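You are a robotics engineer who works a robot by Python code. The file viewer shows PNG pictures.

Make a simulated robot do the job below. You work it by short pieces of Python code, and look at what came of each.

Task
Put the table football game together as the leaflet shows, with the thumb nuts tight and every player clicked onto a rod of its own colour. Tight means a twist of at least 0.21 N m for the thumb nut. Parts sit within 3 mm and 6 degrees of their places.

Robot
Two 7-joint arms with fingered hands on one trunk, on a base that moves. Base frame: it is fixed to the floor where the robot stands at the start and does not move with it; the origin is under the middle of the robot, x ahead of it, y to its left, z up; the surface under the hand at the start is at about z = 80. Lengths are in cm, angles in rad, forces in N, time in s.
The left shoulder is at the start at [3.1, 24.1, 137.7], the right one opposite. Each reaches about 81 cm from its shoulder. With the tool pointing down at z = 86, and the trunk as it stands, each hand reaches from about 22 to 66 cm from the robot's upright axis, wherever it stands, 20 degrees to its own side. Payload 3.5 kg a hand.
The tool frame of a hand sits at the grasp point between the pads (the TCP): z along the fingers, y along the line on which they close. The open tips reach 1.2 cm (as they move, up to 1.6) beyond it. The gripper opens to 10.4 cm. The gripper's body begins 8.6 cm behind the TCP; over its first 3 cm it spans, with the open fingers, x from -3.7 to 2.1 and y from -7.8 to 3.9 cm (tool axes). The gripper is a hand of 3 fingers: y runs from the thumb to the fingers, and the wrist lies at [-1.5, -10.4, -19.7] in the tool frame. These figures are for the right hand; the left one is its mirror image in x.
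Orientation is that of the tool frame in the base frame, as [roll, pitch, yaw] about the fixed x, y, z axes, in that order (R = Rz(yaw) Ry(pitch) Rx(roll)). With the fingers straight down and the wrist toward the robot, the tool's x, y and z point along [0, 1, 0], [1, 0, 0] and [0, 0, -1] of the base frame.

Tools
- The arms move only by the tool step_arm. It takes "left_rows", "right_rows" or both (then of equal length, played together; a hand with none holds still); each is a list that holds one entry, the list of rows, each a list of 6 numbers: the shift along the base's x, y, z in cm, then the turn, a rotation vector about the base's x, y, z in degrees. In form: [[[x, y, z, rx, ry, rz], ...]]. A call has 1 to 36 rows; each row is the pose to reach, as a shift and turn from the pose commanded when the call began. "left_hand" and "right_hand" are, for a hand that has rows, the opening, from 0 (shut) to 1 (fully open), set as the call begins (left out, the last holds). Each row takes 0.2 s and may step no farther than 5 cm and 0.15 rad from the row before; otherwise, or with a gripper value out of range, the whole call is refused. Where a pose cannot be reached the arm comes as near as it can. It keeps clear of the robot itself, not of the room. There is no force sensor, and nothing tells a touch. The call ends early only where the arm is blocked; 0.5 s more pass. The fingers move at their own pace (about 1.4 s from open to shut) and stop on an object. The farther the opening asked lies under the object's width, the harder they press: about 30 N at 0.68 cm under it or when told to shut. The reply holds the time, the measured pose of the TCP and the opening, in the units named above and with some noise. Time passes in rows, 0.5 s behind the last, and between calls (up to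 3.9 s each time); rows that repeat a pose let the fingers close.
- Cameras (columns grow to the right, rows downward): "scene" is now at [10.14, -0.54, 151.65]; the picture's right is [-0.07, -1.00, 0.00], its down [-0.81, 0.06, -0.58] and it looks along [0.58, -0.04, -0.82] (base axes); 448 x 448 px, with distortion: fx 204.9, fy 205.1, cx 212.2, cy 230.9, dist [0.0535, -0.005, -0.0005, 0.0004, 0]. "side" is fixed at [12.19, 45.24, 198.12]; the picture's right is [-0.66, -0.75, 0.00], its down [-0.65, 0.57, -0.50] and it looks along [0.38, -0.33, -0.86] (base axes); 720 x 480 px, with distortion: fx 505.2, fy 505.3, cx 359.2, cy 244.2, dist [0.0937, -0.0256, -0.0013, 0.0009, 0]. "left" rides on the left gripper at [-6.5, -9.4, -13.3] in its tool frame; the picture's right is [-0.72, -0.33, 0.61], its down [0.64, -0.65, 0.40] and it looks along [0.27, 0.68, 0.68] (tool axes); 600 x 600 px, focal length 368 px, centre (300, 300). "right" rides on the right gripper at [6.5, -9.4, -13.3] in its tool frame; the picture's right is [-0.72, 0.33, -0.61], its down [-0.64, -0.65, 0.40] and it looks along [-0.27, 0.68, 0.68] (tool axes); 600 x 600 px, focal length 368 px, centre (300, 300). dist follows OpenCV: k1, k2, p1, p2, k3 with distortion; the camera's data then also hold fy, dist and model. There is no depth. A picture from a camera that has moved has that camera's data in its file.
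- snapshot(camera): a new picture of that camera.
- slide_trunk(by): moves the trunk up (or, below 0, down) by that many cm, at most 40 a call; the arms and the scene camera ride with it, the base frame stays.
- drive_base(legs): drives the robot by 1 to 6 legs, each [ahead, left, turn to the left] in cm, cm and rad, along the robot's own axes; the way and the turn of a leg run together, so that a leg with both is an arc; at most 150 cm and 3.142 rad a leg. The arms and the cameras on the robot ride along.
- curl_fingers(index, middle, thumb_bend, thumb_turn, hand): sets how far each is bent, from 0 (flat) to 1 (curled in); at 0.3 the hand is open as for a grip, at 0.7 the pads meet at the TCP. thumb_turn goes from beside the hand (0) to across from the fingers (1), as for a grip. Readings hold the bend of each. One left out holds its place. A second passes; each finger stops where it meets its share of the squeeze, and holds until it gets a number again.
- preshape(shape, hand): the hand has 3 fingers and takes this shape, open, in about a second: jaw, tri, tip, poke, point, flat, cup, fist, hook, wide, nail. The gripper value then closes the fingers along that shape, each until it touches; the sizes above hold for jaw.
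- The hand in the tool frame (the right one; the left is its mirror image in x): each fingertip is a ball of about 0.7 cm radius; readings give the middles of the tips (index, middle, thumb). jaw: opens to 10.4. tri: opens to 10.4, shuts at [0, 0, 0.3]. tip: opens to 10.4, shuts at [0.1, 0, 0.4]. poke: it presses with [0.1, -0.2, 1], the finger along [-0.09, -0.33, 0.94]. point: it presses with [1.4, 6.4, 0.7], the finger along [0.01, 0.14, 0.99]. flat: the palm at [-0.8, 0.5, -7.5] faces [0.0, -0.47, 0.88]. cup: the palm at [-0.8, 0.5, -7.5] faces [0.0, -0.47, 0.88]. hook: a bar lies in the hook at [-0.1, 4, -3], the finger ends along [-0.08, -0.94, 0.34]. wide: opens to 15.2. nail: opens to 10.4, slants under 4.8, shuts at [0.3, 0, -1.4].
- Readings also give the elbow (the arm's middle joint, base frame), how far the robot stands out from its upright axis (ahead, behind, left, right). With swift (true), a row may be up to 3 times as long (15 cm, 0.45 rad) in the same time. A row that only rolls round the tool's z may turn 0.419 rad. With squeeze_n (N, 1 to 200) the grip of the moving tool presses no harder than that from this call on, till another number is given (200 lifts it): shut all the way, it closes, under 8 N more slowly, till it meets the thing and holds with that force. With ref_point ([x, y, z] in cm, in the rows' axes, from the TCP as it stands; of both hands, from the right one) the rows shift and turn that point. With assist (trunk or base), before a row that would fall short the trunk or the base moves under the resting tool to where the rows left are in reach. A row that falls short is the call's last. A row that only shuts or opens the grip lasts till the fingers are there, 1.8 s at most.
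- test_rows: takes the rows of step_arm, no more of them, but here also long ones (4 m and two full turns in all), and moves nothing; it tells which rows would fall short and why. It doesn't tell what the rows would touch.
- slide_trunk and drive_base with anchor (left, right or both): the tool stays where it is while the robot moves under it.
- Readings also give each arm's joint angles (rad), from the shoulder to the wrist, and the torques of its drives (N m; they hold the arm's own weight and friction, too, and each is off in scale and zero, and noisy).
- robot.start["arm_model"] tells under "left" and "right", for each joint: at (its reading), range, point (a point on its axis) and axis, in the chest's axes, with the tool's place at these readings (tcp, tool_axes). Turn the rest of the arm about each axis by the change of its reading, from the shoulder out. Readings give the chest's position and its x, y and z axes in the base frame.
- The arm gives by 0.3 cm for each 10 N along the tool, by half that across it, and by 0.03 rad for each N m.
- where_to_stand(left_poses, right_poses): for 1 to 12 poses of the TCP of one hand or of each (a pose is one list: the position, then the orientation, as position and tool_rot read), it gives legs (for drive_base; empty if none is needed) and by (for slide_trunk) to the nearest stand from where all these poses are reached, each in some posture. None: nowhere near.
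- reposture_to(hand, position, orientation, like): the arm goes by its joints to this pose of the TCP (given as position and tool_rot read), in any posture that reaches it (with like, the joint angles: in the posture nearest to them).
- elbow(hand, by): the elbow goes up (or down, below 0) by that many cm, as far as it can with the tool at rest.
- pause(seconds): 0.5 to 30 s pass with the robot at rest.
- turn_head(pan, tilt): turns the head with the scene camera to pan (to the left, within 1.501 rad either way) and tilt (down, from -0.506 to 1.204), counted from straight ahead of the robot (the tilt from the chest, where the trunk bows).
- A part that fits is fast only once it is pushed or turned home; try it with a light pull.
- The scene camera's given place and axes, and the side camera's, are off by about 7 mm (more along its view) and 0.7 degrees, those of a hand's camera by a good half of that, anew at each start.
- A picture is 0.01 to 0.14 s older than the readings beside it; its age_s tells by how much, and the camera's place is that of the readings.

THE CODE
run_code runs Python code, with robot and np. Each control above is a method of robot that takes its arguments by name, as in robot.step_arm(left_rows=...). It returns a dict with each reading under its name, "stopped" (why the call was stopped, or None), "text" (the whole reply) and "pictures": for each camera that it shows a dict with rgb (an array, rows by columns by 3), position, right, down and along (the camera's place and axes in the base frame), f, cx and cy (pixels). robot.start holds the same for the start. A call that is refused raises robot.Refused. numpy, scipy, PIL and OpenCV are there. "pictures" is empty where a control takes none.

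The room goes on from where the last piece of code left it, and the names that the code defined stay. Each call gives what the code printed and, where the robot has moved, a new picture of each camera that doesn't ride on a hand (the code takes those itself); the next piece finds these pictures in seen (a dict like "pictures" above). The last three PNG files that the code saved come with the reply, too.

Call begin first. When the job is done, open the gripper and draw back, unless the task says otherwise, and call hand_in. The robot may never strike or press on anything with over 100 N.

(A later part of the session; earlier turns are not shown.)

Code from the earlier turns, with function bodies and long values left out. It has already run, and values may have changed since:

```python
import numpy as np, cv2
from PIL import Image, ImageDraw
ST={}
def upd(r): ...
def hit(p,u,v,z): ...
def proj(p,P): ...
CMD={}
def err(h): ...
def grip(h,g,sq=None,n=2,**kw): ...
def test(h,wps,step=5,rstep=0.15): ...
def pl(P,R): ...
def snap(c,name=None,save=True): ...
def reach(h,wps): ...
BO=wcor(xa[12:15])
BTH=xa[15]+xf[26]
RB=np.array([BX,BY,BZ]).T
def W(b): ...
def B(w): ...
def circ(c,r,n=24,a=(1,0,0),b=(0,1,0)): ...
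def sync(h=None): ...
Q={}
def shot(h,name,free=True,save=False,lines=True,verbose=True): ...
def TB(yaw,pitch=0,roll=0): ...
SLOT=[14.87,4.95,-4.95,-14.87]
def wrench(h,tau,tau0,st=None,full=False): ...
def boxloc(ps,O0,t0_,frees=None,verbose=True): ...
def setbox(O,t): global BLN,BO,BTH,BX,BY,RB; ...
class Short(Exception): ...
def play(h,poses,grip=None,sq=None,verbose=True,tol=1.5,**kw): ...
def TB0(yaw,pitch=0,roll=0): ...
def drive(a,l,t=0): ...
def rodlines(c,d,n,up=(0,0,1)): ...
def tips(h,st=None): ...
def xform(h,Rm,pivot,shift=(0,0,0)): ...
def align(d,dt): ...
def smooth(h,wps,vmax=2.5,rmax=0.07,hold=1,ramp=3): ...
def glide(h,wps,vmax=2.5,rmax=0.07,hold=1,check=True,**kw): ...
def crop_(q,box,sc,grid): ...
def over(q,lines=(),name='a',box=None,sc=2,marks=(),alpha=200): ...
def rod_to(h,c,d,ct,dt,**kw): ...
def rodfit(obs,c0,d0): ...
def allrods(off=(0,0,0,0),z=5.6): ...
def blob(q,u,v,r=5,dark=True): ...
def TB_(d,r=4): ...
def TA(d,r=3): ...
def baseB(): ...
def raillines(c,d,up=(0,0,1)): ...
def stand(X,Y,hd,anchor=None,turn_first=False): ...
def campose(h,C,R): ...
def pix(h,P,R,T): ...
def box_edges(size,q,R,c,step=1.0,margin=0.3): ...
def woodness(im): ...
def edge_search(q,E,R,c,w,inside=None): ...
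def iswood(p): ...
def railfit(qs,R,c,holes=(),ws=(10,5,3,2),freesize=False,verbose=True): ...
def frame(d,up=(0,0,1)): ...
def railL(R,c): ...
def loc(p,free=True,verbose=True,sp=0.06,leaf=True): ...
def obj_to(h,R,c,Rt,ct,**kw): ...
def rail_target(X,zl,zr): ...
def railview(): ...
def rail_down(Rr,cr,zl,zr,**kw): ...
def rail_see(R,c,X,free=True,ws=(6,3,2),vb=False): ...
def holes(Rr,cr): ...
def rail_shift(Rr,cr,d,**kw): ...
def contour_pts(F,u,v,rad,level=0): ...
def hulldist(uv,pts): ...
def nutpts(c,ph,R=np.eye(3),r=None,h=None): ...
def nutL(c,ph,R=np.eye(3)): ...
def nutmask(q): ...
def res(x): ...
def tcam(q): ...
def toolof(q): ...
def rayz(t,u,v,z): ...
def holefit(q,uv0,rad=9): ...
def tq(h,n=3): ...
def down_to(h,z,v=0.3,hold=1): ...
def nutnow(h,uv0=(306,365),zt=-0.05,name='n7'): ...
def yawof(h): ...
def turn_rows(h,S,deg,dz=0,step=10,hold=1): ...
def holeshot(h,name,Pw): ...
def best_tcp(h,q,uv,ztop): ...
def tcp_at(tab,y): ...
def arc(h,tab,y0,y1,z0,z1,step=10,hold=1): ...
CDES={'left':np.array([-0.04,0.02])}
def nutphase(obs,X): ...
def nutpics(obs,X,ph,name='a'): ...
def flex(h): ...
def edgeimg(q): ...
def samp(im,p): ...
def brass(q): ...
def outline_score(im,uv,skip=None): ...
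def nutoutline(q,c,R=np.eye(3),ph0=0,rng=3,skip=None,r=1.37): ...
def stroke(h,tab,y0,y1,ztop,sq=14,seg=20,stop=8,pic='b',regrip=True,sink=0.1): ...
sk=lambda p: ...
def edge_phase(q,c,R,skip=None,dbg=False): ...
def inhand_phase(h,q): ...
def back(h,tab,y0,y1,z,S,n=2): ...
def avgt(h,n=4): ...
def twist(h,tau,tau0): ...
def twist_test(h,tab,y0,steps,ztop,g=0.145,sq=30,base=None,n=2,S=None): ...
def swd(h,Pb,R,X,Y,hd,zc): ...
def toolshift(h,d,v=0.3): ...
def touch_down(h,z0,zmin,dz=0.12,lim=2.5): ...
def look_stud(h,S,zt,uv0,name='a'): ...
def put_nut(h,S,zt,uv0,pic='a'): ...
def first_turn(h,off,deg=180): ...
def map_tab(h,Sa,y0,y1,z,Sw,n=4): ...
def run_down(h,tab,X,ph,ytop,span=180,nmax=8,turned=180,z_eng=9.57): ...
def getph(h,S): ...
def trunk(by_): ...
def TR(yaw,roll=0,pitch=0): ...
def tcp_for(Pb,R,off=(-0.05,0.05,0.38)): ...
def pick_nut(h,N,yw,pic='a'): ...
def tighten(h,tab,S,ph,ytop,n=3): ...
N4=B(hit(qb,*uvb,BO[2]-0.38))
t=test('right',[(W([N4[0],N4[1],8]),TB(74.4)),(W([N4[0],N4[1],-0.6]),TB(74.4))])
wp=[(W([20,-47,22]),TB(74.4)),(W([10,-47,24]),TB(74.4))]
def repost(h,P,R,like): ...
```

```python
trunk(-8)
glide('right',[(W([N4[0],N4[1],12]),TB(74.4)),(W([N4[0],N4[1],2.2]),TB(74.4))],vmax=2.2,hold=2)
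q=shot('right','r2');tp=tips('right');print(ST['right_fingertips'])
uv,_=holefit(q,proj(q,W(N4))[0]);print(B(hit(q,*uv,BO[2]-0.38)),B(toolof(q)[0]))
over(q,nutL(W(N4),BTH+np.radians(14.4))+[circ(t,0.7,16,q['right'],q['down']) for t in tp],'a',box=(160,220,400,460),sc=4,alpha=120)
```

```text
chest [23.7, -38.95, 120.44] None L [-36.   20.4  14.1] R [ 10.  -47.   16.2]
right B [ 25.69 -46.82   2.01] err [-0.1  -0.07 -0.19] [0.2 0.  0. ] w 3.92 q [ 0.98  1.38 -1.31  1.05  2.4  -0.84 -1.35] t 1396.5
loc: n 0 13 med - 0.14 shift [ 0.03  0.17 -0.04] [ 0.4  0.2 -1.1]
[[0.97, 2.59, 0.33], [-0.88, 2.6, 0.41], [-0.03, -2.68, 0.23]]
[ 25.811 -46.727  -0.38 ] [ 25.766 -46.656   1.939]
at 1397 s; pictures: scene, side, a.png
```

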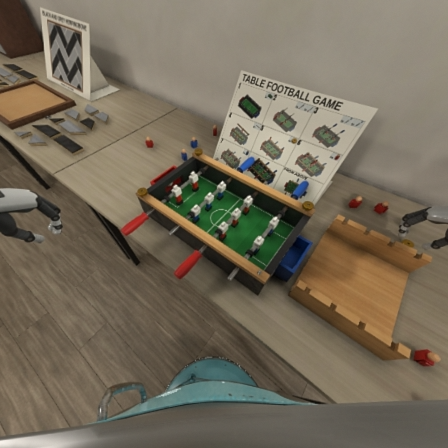

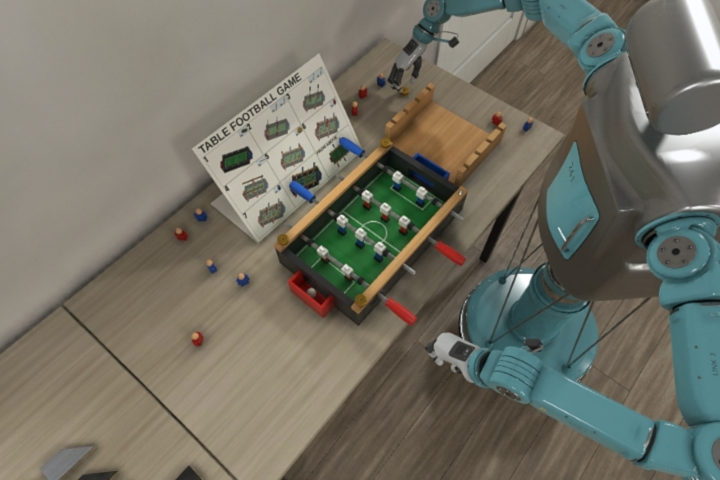

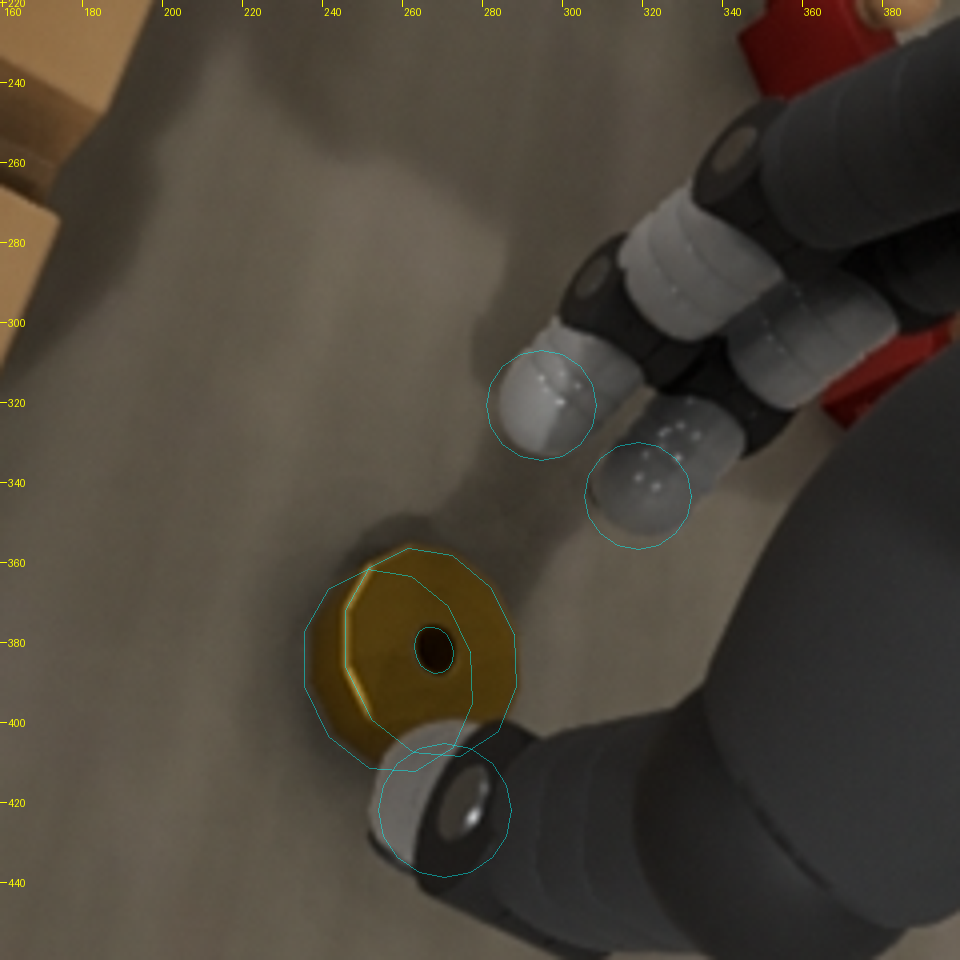

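```python
zt,uv0=pick_nut('right',N4,74.4);print(zt)
```

```text
right B [ 25.64 -46.84   1.3 ] err [-0.15 -0.1  -0.2 ] [0.2 0.  0. ] w 3.92 q [ 0.97  1.37 -1.31  1.03  2.41 -0.83 -1.36] t 1397.6
nut [ 25.76 -46.86  -0.38] [13.1  0.4]
right B [ 25.82 -46.73  -0.61] err [ 0.05  0.14 -0.14] [0.2 0.  0. ] w 3.92 q [ 0.93  1.32 -1.3   0.97  2.44 -0.83 -1.42] t 1399.3
off [-0.06  0.05  0.  ]
right B [ 25.82 -46.74  -0.6 ] err [ 0.06  0.13 -0.13] [0.2 0.  0. ] w 1.95 q [ 0.93  1.32 -1.3   0.97  2.44 -0.83 -1.42] t 1401.5
[297.4 368.2] [298.  367.2] [ 0.02  0.01 -0.13] [-0.8  0.3]
-0.13284542802297405
at 1403 s; pictures: scene, side, a.png
```

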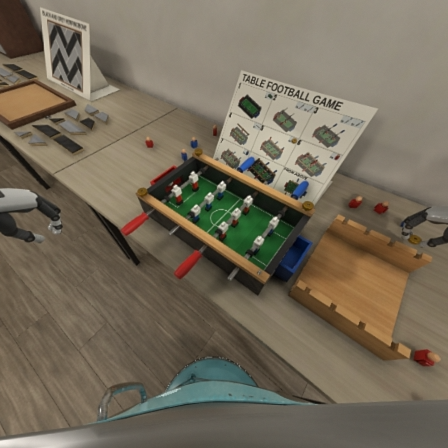

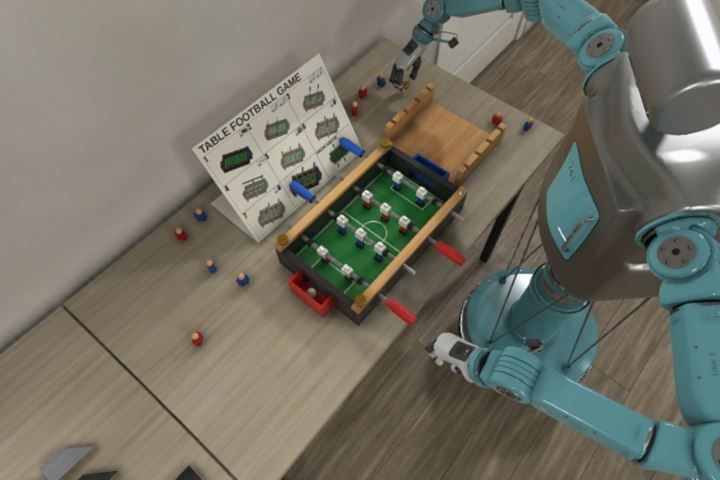

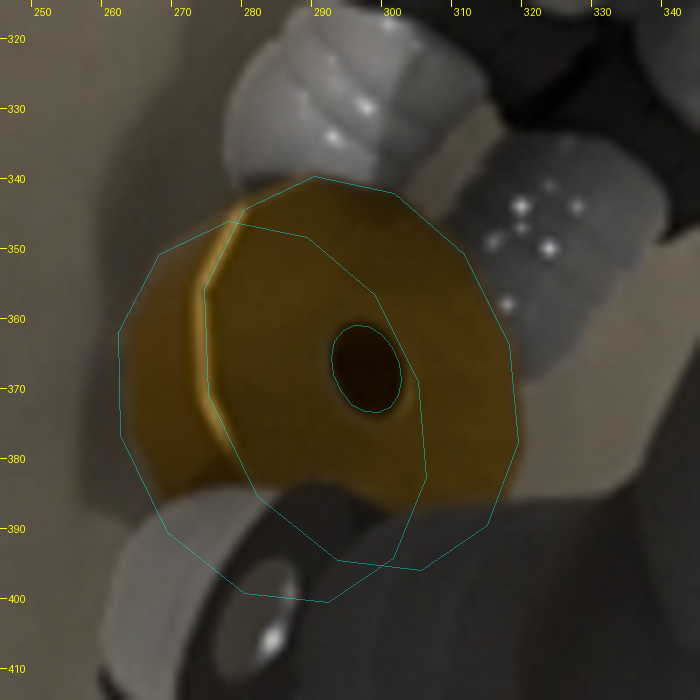

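```python
zt=-0.16
down_to('right',13,2)
glide('right',[(W([10,-35,15]),TB(90))],vmax=3.5,rmax=0.1)
trunk(8)
stand(-48.3,-5.4,0,turn_first=True)
P=W([-12.38,-19.79,12])
for y0,y1 in ((80,170),(80,-45)):
    print(test('right',[(P,TB(80))]+[(P,TB(y)) for y in np.linspace(y0,y1,7)[1:]])[:200])
glide('right',[(W([-12,-22,18]),TB(90)),(W([-12.38,-19.79,12.0]),TB(150))],vmax=3,rmax=0.12,hold=2)
print(B(ST['right_elbow']))
q,uv,c=look_stud('right',(-12.38,-19.79),zt,uv0)
```

```text
right B [ 10.   -34.88  14.93] err [-0.    0.12 -0.07] [ 0.7 -0.1  0. ] w 2.09 q [ 1.07  1.65 -1.1   1.98  1.94 -0.84 -0.67] t 1407.3
chest [22.24, -40.39, 128.27] None L [-35.9  20.5  21.9] R [ 10.1 -34.9  22.9]
base [-49.   -6.2   0.9] None 1413.1 [] L [-5.5 27.4 21.9] R [ -8.  -44.5  22.9]
every row is in reach
right fingertips at the last pose, as now bent (base frame): [[50.5, -25.2, 93.5], [50.7, -23.6, 93.6], [54.0, -24.6, 93.6]]
every row is in reach
right fingertips at the last pose, as now bent (base frame): [[53.9, -24.8, 93.5], [52.9, -26.0, 93.6], [50.6, -23.4, 93.6]]
right B [-12.24 -19.66  12.13] err [0.14 0.13 0.13] [-0.1 -0.1  0.1] w 1.89 q [ 1.02  0.59 -1.16  1.62  1.71 -1.69 -1.64] t 1418.4
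[-21.588 -44.072  31.974]
hole [297.  366.9] [-12.36 -19.79  12.19] tool [-12.34 -19.69  12.03] stud px 257.7 383.0
at 1418 s; pictures: scene, side, a.png
```

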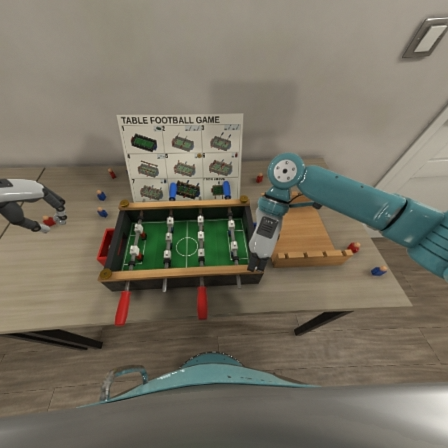

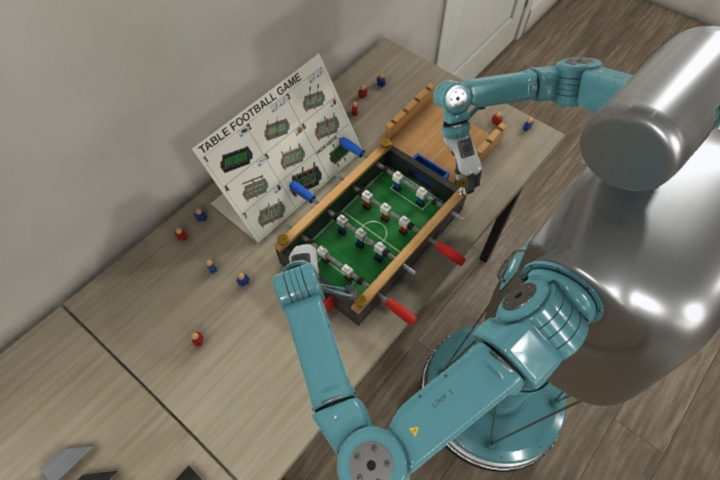

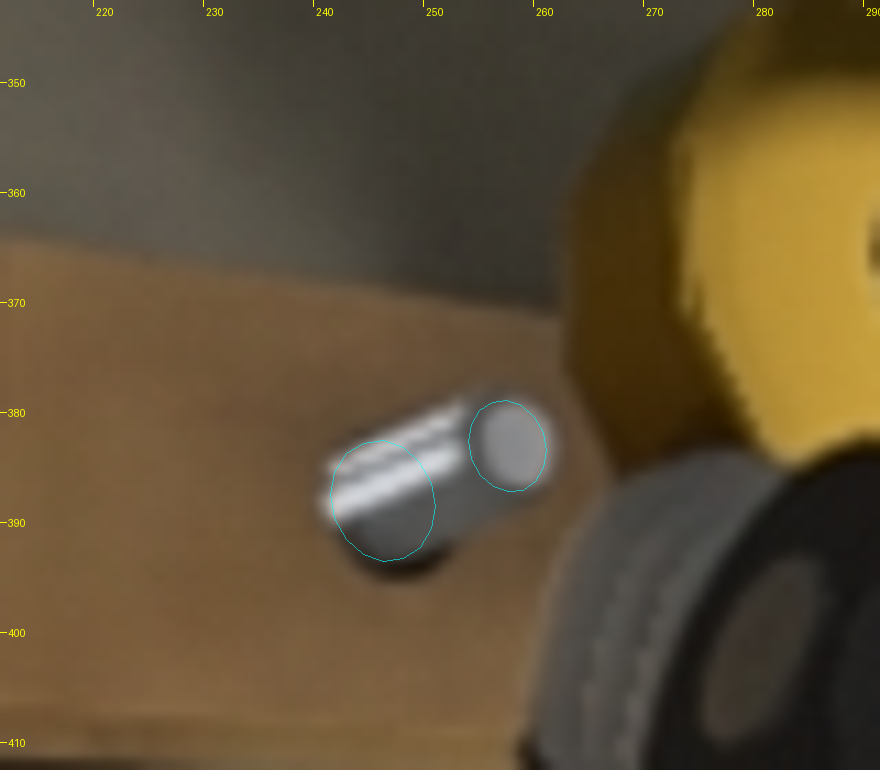

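```python
S=B(hit(q,258.3,383.0,BO[2]+8.87));print(S)
c=put_nut('right',S,zt,uv0)
```

```text
[-12.386 -19.75    8.87 ]
off [-0.04  0.1   0.  ]
off [-0.07 -0.    0.  ]
10.4 F [ 0.1  0.1 -0.5] err [ 0.06 -0.02 -0.03] hole [296.7 367. ] [-12.43 -19.79  10.28]
10.25 F [0.  0.3 0.6] err [-0.03  0.1  -0.03] hole [297.2 367.9] [-12.45 -19.75  10.16]
10.1 F [-0.1  0.8 -0.9] err [-0.07 -0.03  0.01] hole [297.2 368. ] [-12.4  -19.75  10.04]
9.95 F [ 0.1  1.  -0.7] err [-0.06 -0.02 -0.11] hole [298.3 368.5] [-12.38 -19.74   9.83]
9.8 F [ 0.4  2.5 -0.6] err [-0.04 -0.06 -0.09] hole [296.5 368.3] [-12.37 -19.83   9.7 ]
9.65 F [ 0.7  3.  -1. ] err [-0.09 -0.13  0.04] hole [296.1 368.7] [-12.38 -19.92   9.59]
9.5 F [ 0.9  3.6 -2.9] err [-0.09 -0.11  0.14] hole [296.3 368.4] [-12.41 -19.88   9.54]
9.38 F [ 0.6  4.1 -5.6] err [-0.07  0.    0.21] hole [296.7 367.5] [-12.41 -19.84   9.5 ]
at 1433 s; pictures: scene, side, a.png
```

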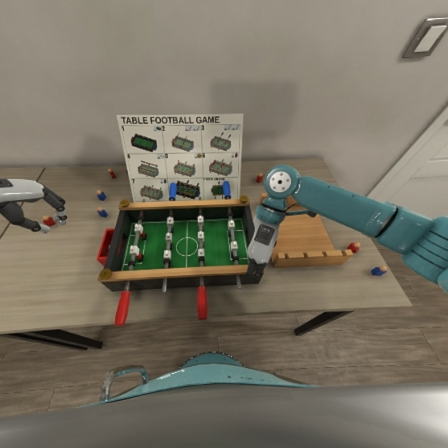

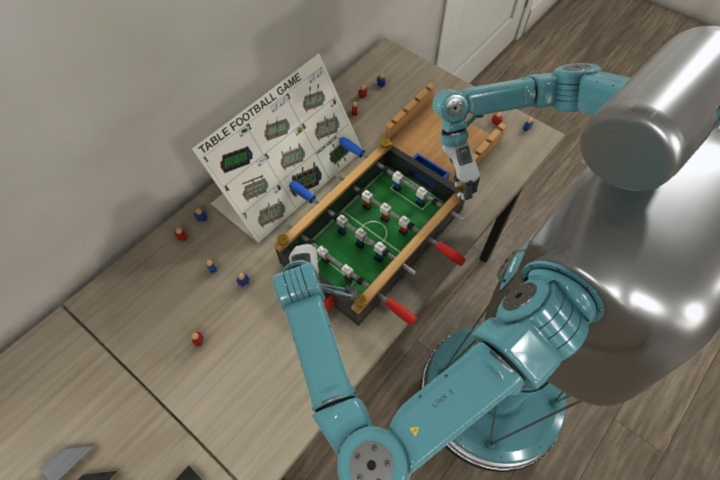

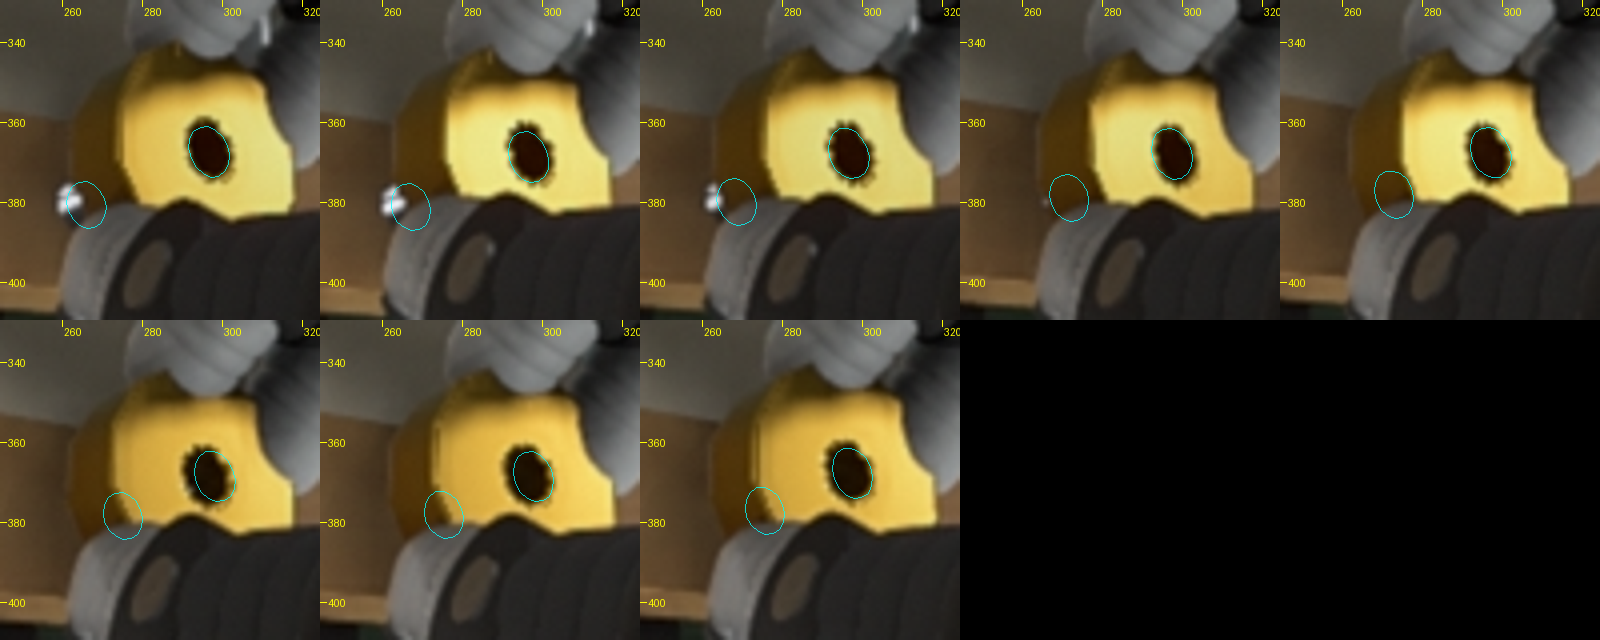

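```python
play('right',smooth('right',[(CMD['right'][0]+RB@[-0.02,-0.16,0],CMD['right'][1])],0.15,0.07,1))
print(ST['right_fingertips'])
Sa=first_turn('right',(0.05,0.05));print(B(ST['right_elbow']),ST['right_joint angles'])
```

```text
right B [-12.49 -19.73   9.45] err [-0.04  0.12  0.21] [ 0.1 -0.1 -0. ] w 1.6 q [ 0.98  0.57 -1.18  1.57  1.67 -1.65 -1.69] t 1434.0
[[0.88, 1.35, 0.36], [-0.77, 1.16, 0.31], [0.07, -1.63, 0.25]]
axis [-12.51 -19.87   9.25]
90 err [-0.02  0.1   0.17] phase [-1.9  0.4] hole [298.4 367.4]
30 err [0.03 0.1  0.2 ] phase [-3.6  0.2] hole [298.5 366.9]
-30 err [0.04 0.   0.2 ] phase [-10.4   0.3] hole [297.8 365.7]
pull 0.2 F [ 0.5 -0.3  1.8] err [0.05 0.   0.02]
pull 0.4 F [ 0.1 -1.1  4.1] err [ 0.06  0.12 -0.06]
[-35.198 -38.173  18.584] [0.3, 0.358, -0.88, 2.224, -0.26, -1.972, 1.309]
at 1445 s; pictures: scene, side
```

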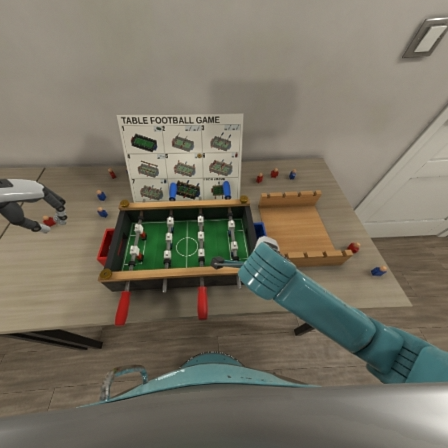

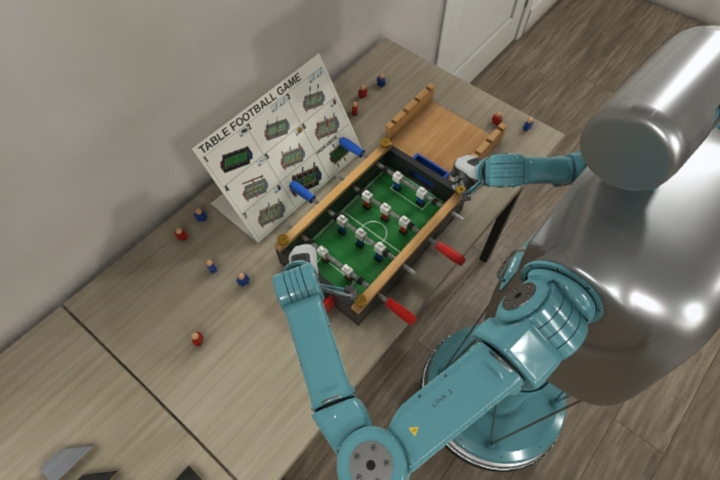

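```python
z0=B(CMD['right'][0])[2];print(z0);t1=avgt('right',2)[0];ims=[over(snap('right',save=False),[],None,box=(240,315,340,415),sc=5)]
for dz in (0.3,0.5):
    down_to('right',z0+dz,0.15);print('pull',dz,'F',(wrench('right',ST['right_joint torques'],t1)@RB).round(1),'err',(err('right')[0]@RB).round(2),ST['right_fingertips'])
    ims.append(over(snap('right',save=False),[],None,box=(240,315,340,415),sc=5))
down_to('right',z0+0.1,0.15)
I=Image.new('RGB',(1500,500));[I.paste(m,(500*i,0)) for i,m in enumerate(ims)];I.save('a.png')
```

```text
9.366157929790845
pull 0.3 F [-1.  -0.8  5.3] err [ 0.17 -0.   -0.14] [[0.86, 1.36, 0.34], [-0.85, 1.29, 0.36], [0.03, -1.52, 0.17]]
pull 0.5 F [-1.5  0.2  7.6] err [ 0.17  0.01 -0.29] [[0.86, 1.36, 0.34], [-0.86, 1.42, 0.35], [0.03, -1.52, 0.17]]
at 1450 s; pictures: scene, side, a.png
```

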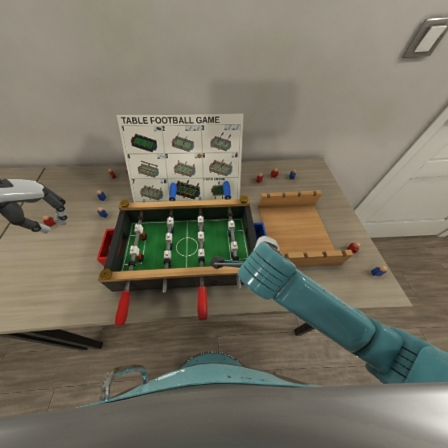

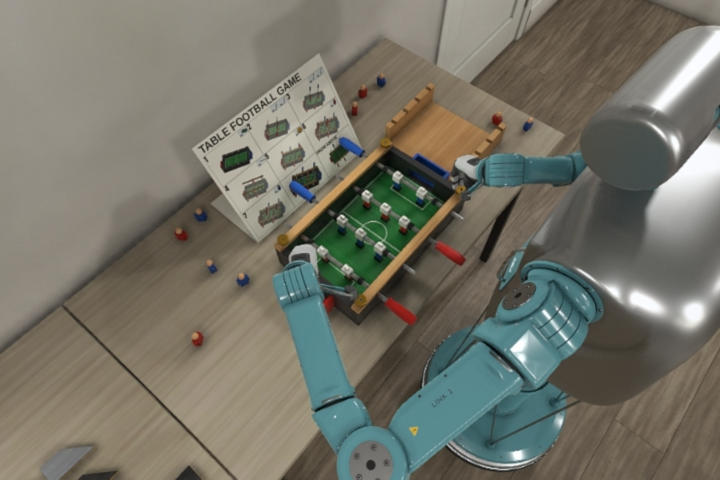

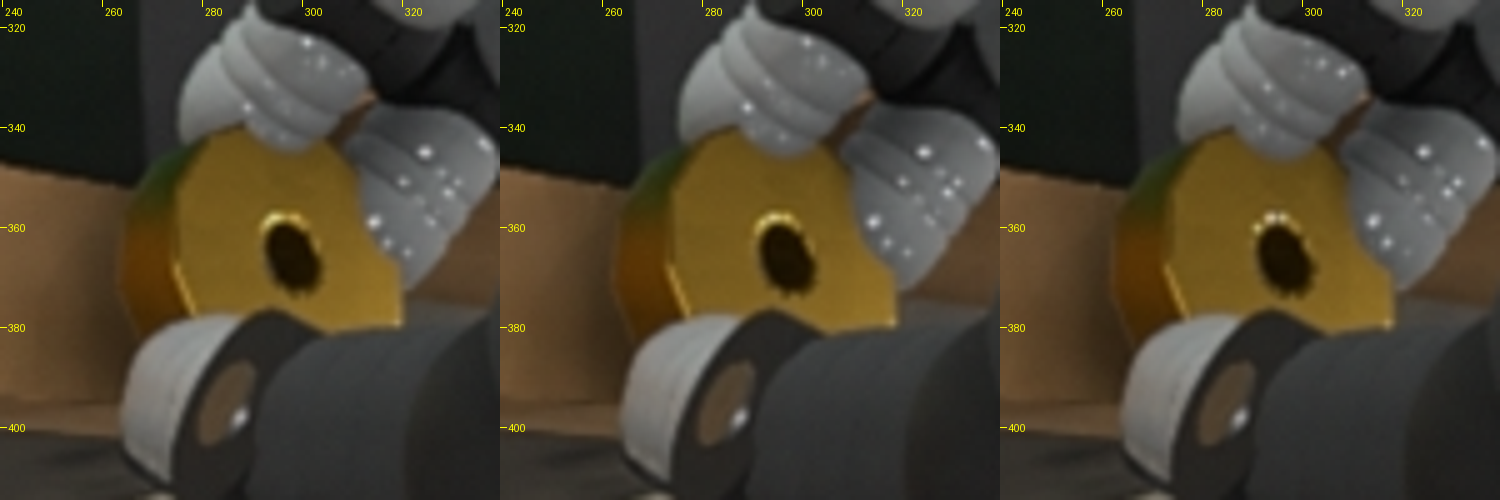

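```python
grip('right',0.37,n=5)
r=upd(robot.elbow(hand='right',by=10));print(B(ST['right_elbow']),ST['right_joint angles'],err('right'))
X,tab,ph=map_tab('right',Sa,-25,155,9.42,W([-12.39,-19.8,9.52]));print(B(ST['right_elbow']),ST['right_joint angles'])
over(Q['m0'],nutL(X,BTH+np.radians(ph)),'a',box=(240,315,340,415),sc=7,alpha=100)
```

```text
right B [-12.64 -19.74   9.46] err [-0.06  0.15 -0.  ] [ 0.1 -0.2  0.1] w 4.02 q [ 0.3   0.36 -0.88  2.22 -0.26 -1.98  1.3 ] t 1452.1
[-32.433 -40.372  20.224] [0.424, 0.44, -1.009, 2.225, -0.134, -2.005, 1.464] (array([-0.05 ,  0.108,  0.008]), array([-0.068, -0.369,  0.064]))
nut [-12.4  -19.81   9.48] res 1.0
[(-25, array([-12.37, -19.86])), (35, array([-12.45, -19.9 ])), (95, array([-12.34, -19.87])), (155, array([-12.33, -19.87]))]
[[24.7, 0.4], [24.8, 0.4], [25.4, 0.3], [24.3, 0.5]]
[-19.927 -43.887  33.244] [1.112, 0.583, -1.367, 1.555, 1.773, -1.588, -1.775]
at 1459 s; pictures: scene, side, a.png
```

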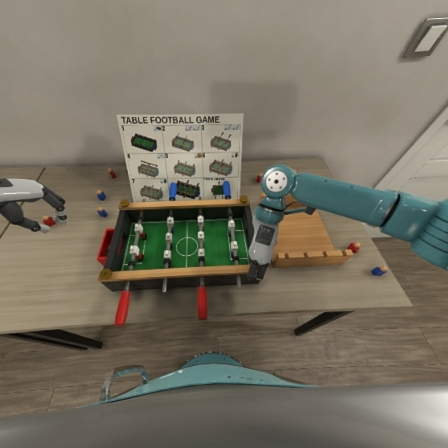

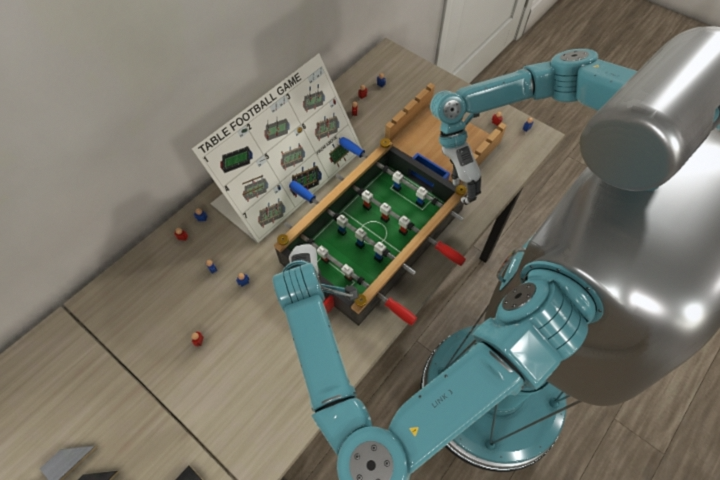

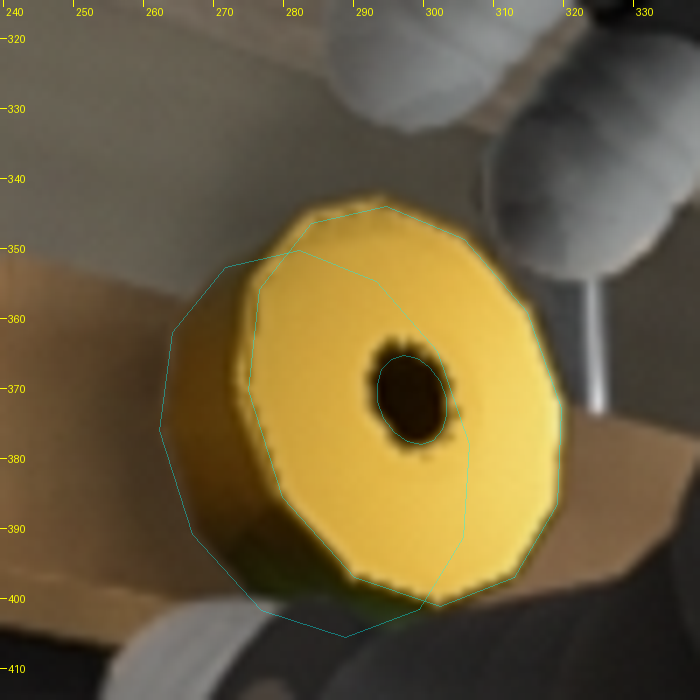

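```python
ph,turned,lag=run_down('right',tab,X,ph,176,nmax=6);print(B(ST['right_elbow']))
```

```text
start -1 | 114: flex 0.00 lag 8 | 54: flex -0.08 lag 5 | -5: flex 0.03 lag 9
phases [[0.67, 0.42], [0.71, 0.41]] -> 0.7
turned 351 z 9.47
[-19.651 -42.987  34.104]
at 1473 s; pictures: scene, side, b.png
```

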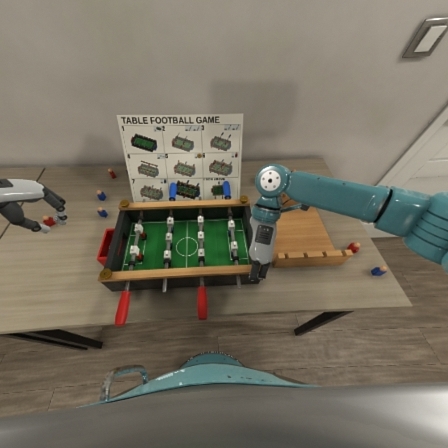

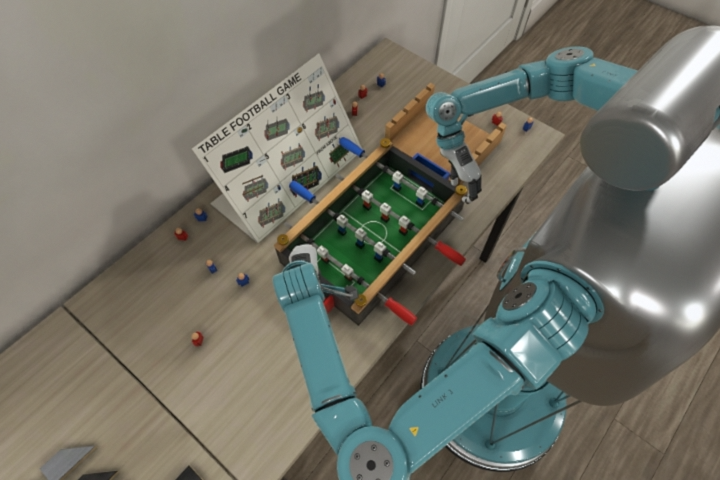

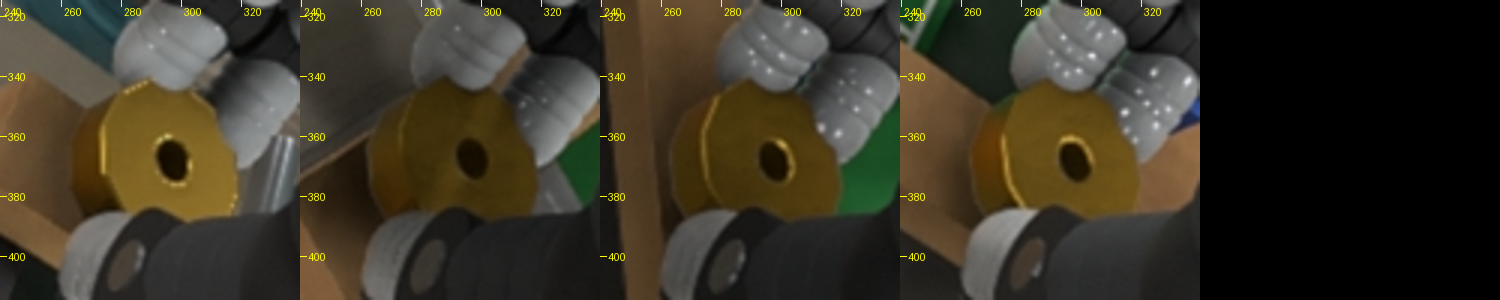

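```python
def run_down(h,tab,X,ph,ytop,span=180,nmax=8,turned=180,z_eng=9.57):
    for it in range(nmax):
        y0=ytop-((ytop-ph)%30);zt_=z_eng-turned/3600;zt_=max(zt_,9.15)
        near=turned+span>1350
        lag,ye=stroke(h,tab,y0,y0-span,zt_,sq=14,seg=20 if near else 60,stop=11 if near else 15,pic='b')
        turned+=y0-ye-max(lag,0);zt_=max(z_eng-turned/3600,9.15)
        ph,qs=back(h,tab,ye,ytop-15,zt_-0.07,W([*B(X)[:2],zt_]),2);print('turned',round(turned),'z',round(zt_,2))
        if ye>y0-span+1 or lag>(11 if near else 15): break
    return ph,turned,lag
ph,turned,lag=run_down('right',tab,X,ph,182,nmax=8,turned=turned);print(B(ST['right_elbow']))
```

```text
start 3 | 120: flex -0.07 lag 6 | 60: flex -0.05 lag -1 | 0: flex -0.03 lag 3
phases [[7.19, 0.42], [6.33, 0.35]] -> 6.8
turned 528 z 9.42
start -1 | 96: flex 0.03 lag -2 | 36: flex -0.17 lag 2 | -23: flex -0.06 lag 3
phases [[10.74, 0.41], [10.83, 0.35]] -> 10.8
turned 705 z 9.37
start -2 | 100: flex 0.13 lag -6 | 40: flex 0.13 lag 6 | -19: flex 0.13 lag 3
phases [[13.66, 0.41], [13.97, 0.34]] -> 13.8
turned 882 z 9.33
start -2 | 103: flex -0.03 lag 5 | 43: flex 0.12 lag 8 | -16: flex 0.11 lag 3
phases [[17.78, 0.34], [18.17, 0.33]] -> 18.0
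turned 1059 z 9.28
start -2 | 107: flex -0.02 lag 3 | 47: flex -0.02 lag 6 | -12: flex -0.02 lag 3
phases [[21.75, 0.4], [20.68, 0.37]] -> 21.2
turned 1236 z 9.23
start 0 | 151: flex 0.16 lag 2 | 131: flex 0.00 lag 6 | 111: flex -0.12 lag 1 | 91: flex 0.03 lag 4 | 71: flex 0.03 lag 6 | 51: flex -0.07 lag 4 | 31: flex -0.07 lag 4 | 11: flex -0.06 lag 2 | -8: flex -0.06 lag 2
phases [[26.3, 0.35], [26.09, 0.41]] -> 26.2
turned 1414 z 9.18
start 3 | 156: flex 0.06 lag -2 | 136: flex 0.20 lag 2 | 116: flex 0.07 lag 1 | 96: flex 0.26 lag 6 | 76: flex 0.31 lag 9 | 56: flex 0.13 lag 10 | 36: flex -0.64 lag 11
phases [[25.15, 0.38], [25.21, 0.42]] -> 25.2
turned 1543 z 9.15
[-17.335 -41.792  37.624]
at 1579 s; pictures: scene, side, b.png
```

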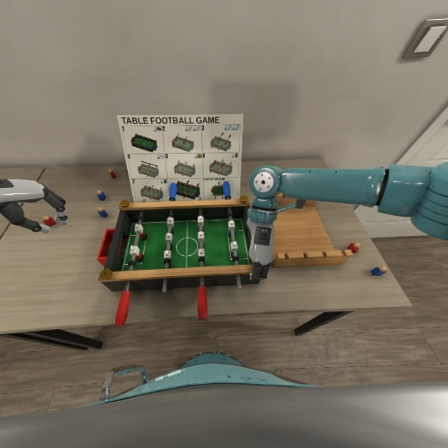

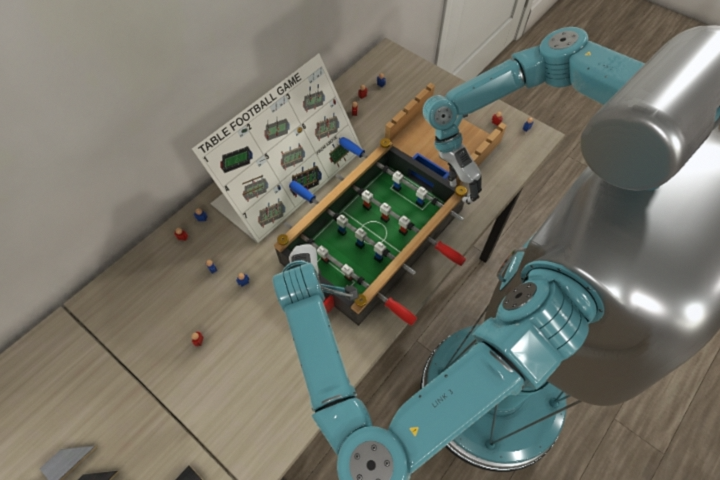

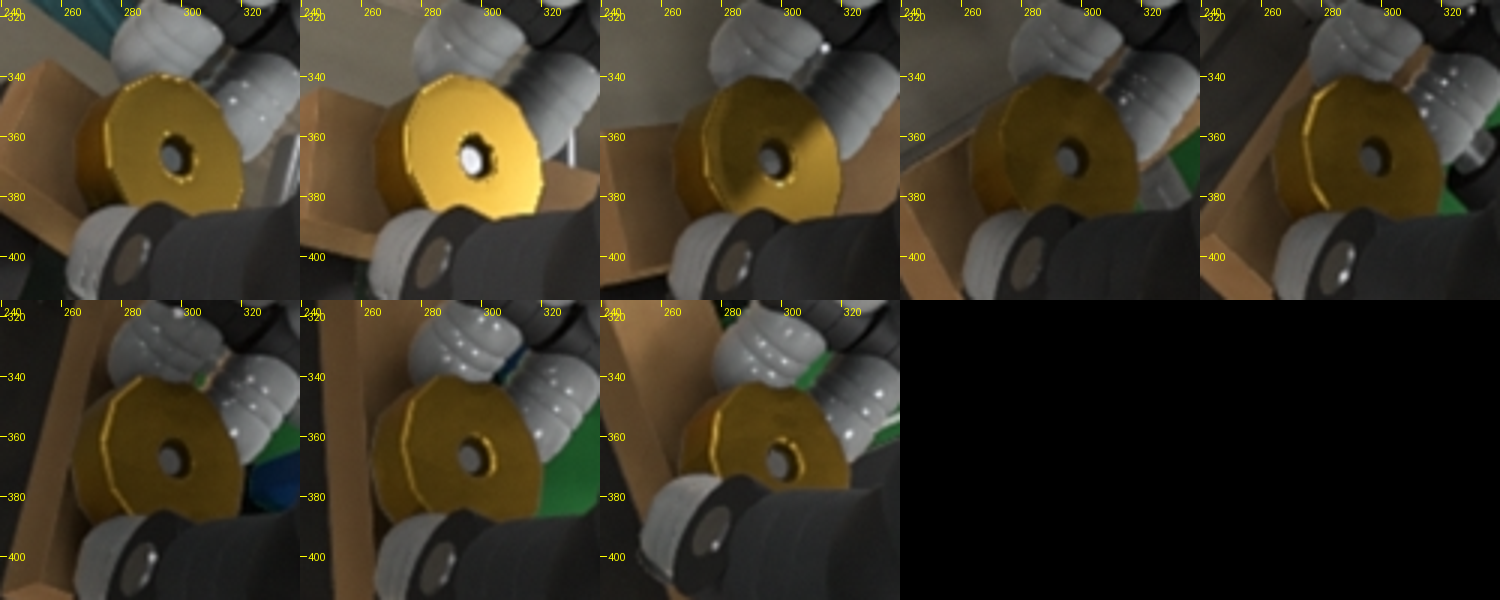

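```python
SFR=W([-12.39,-19.8,9.15])
play('right',arc('right',tab,yawof('right'),80,9.05,9.05,step=15),verbose=False)
ph=tighten('right',tab,SFR,ph,75,2)
```

```text
grip w 1.66 F [-2.5 -1.7 -0.4] Mz 0.01 dt7 -0.01 phase -0.9
18 F [-1.2 -2.6  0.9] Mz -0.22 dt7 0.11 flex 0.47 lag 16.2
27 F [-1.  -2.4 -0.2] Mz -0.30 dt7 0.15 flex 0.44 lag 22.4
36 F [-2.7 -1.4  0.3] Mz -0.40 dt7 0.26 flex 0.19 lag 18.7
nut phase [7.86 0.35]
== nut turned 17.3
grip w 1.64 F [-2.1  0.7  0.3] Mz -0.05 dt7 0.12 phase -2.5
18 F [-0.5 -2.1  2.6] Mz -0.24 dt7 0.15 flex -0.35 lag 10.0
27 F [-0.1 -4.   1.6] Mz -0.26 dt7 0.09 flex -0.05 lag 20.0
36 F [ 2.2 -5.2  1.3] Mz -0.38 dt7 0.10 flex 0.17 lag 37.8
nut phase [6.61 0.43]
== nut turned 1.2
at 1630 s; pictures: scene, side, a.png
```

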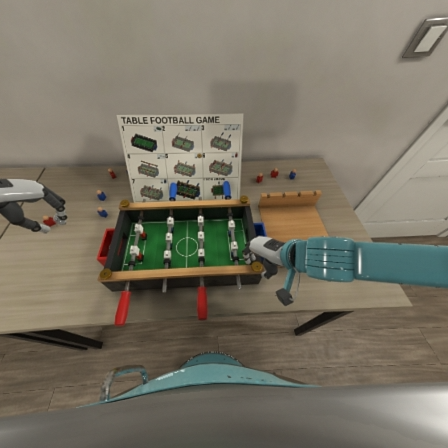

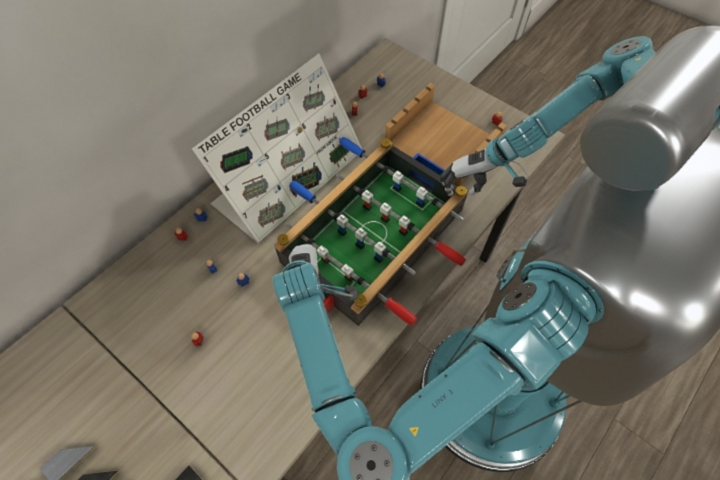

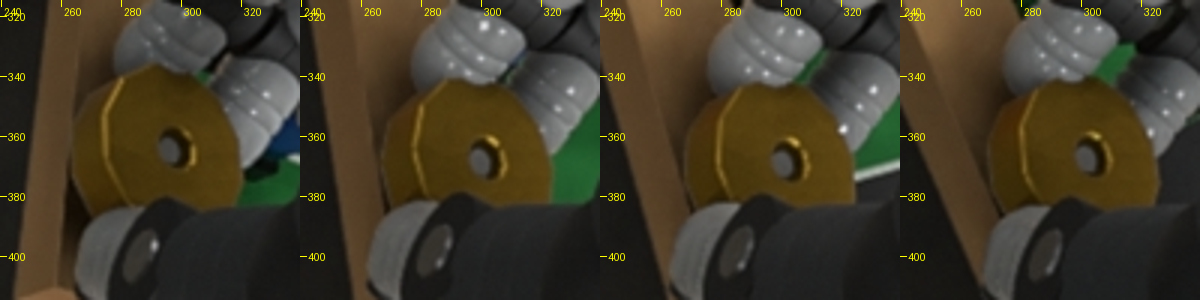

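```python
ph=tighten('right',tab,SFR,ph,50,1)
down_to('right',20,2.0)
glide('right',[(W([-4,-26,20]),TB(70))],vmax=3,rmax=0.1,hold=2)
pr=snap('right',save=False);pl0=snap('left',save=False)
r_=boxloc([pl0,pr],BO,BTH)
I=Image.new('RGB',(1600,800));I.paste(Image.fromarray(pl0['rgb']).resize((800,800)),(0,0));I.paste(Image.fromarray(pr['rgb']).resize((800,800)),(800,0));I.save('b.png')
```

```text
grip w 1.74 F [-2.   0.4 -0.3] Mz 0.00 dt7 0.03 phase -0.9
18 F [ 1.9 -2.6  0.3] Mz -0.19 dt7 0.05 flex 0.62 lag 17.7
27 F [ 1.1  4.1 -0.4] Mz -0.33 dt7 0.41 flex 0.48 lag 28.5
36 F [ 2.3  4.8 -2.4] Mz -0.45 dt7 0.52 flex 0.40 lag 33.0
nut phase [2.21 0.34]
== nut turned 4.4
right B [ -3.95 -25.9   19.62] err [ 0.05  0.1  -0.38] [-0.1  0.1 -0. ] w 3.87 q [ 1.17  1.03 -1.19  1.88  1.62 -1.02 -0.49] t 1659.7
box shift [-0.05 -0.01  0.  ] turn -0.13 n [71, 41] [110, 13] med 0.19
at 1660 s; pictures: scene, side, a.png, b.png
```

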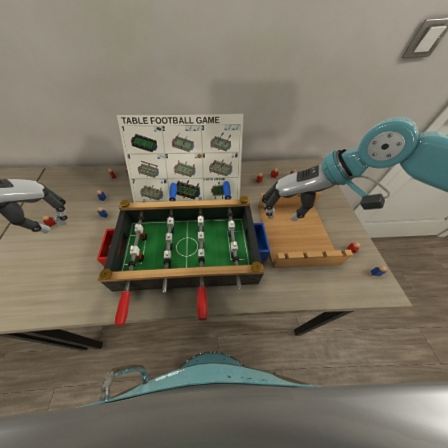

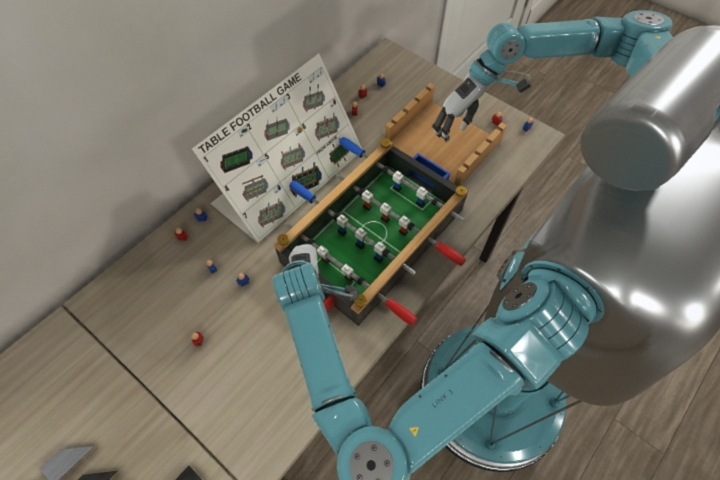

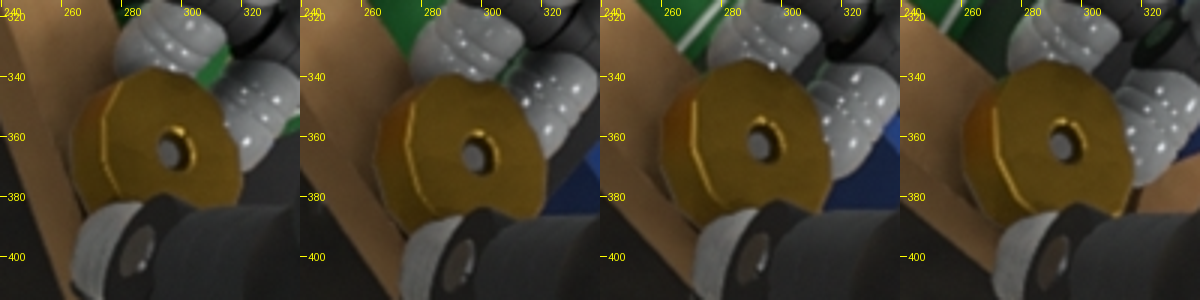

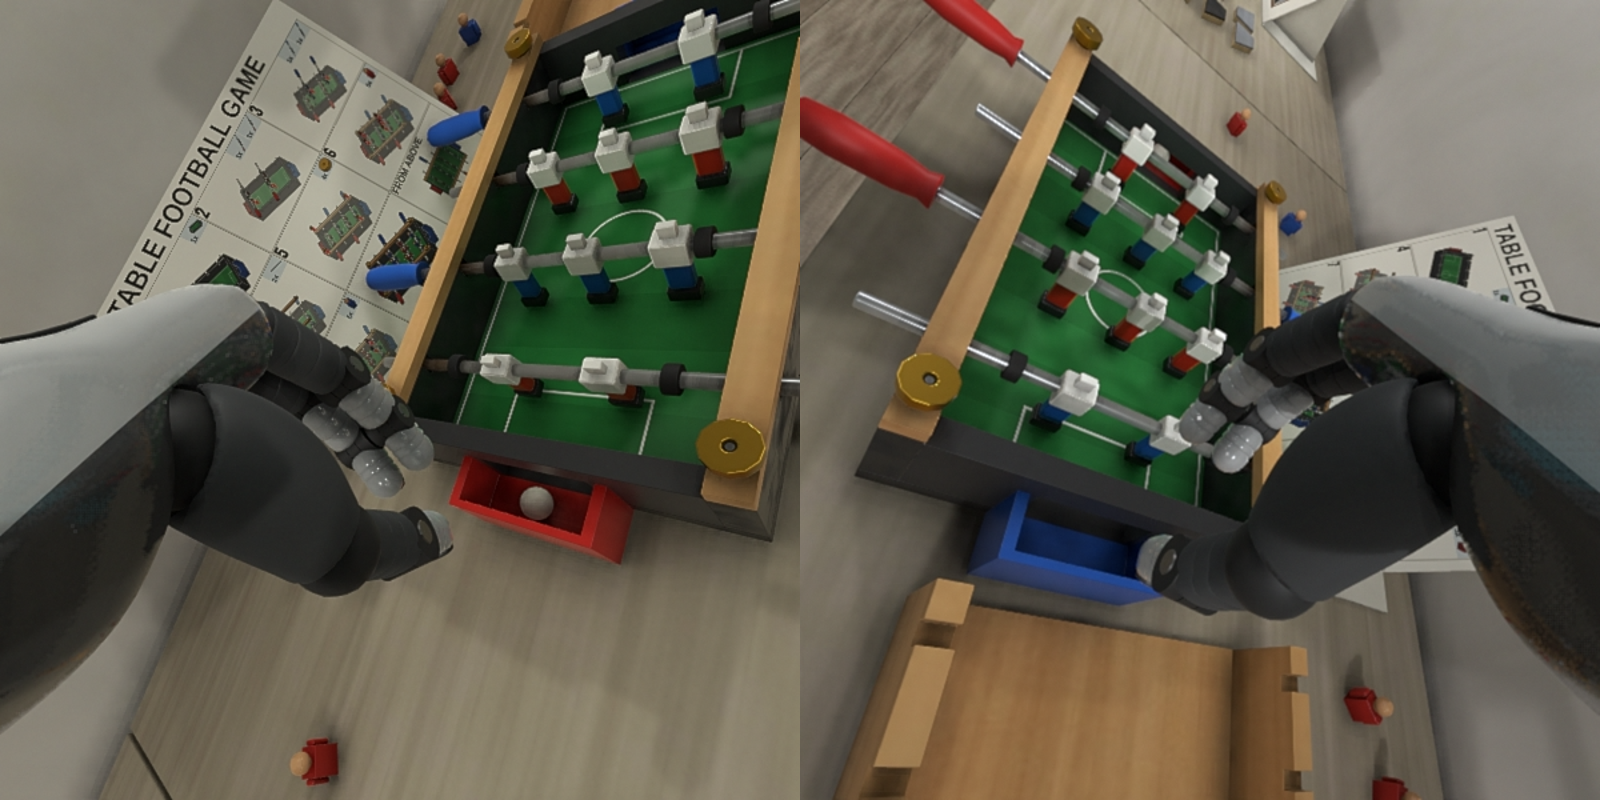

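```python
setbox(r_[0],r_[1])
print(SLOT)
```

```text
[14.87, 4.95, -4.95, -14.87]
at 1660 s; pictures: none, as the robot has not moved
```

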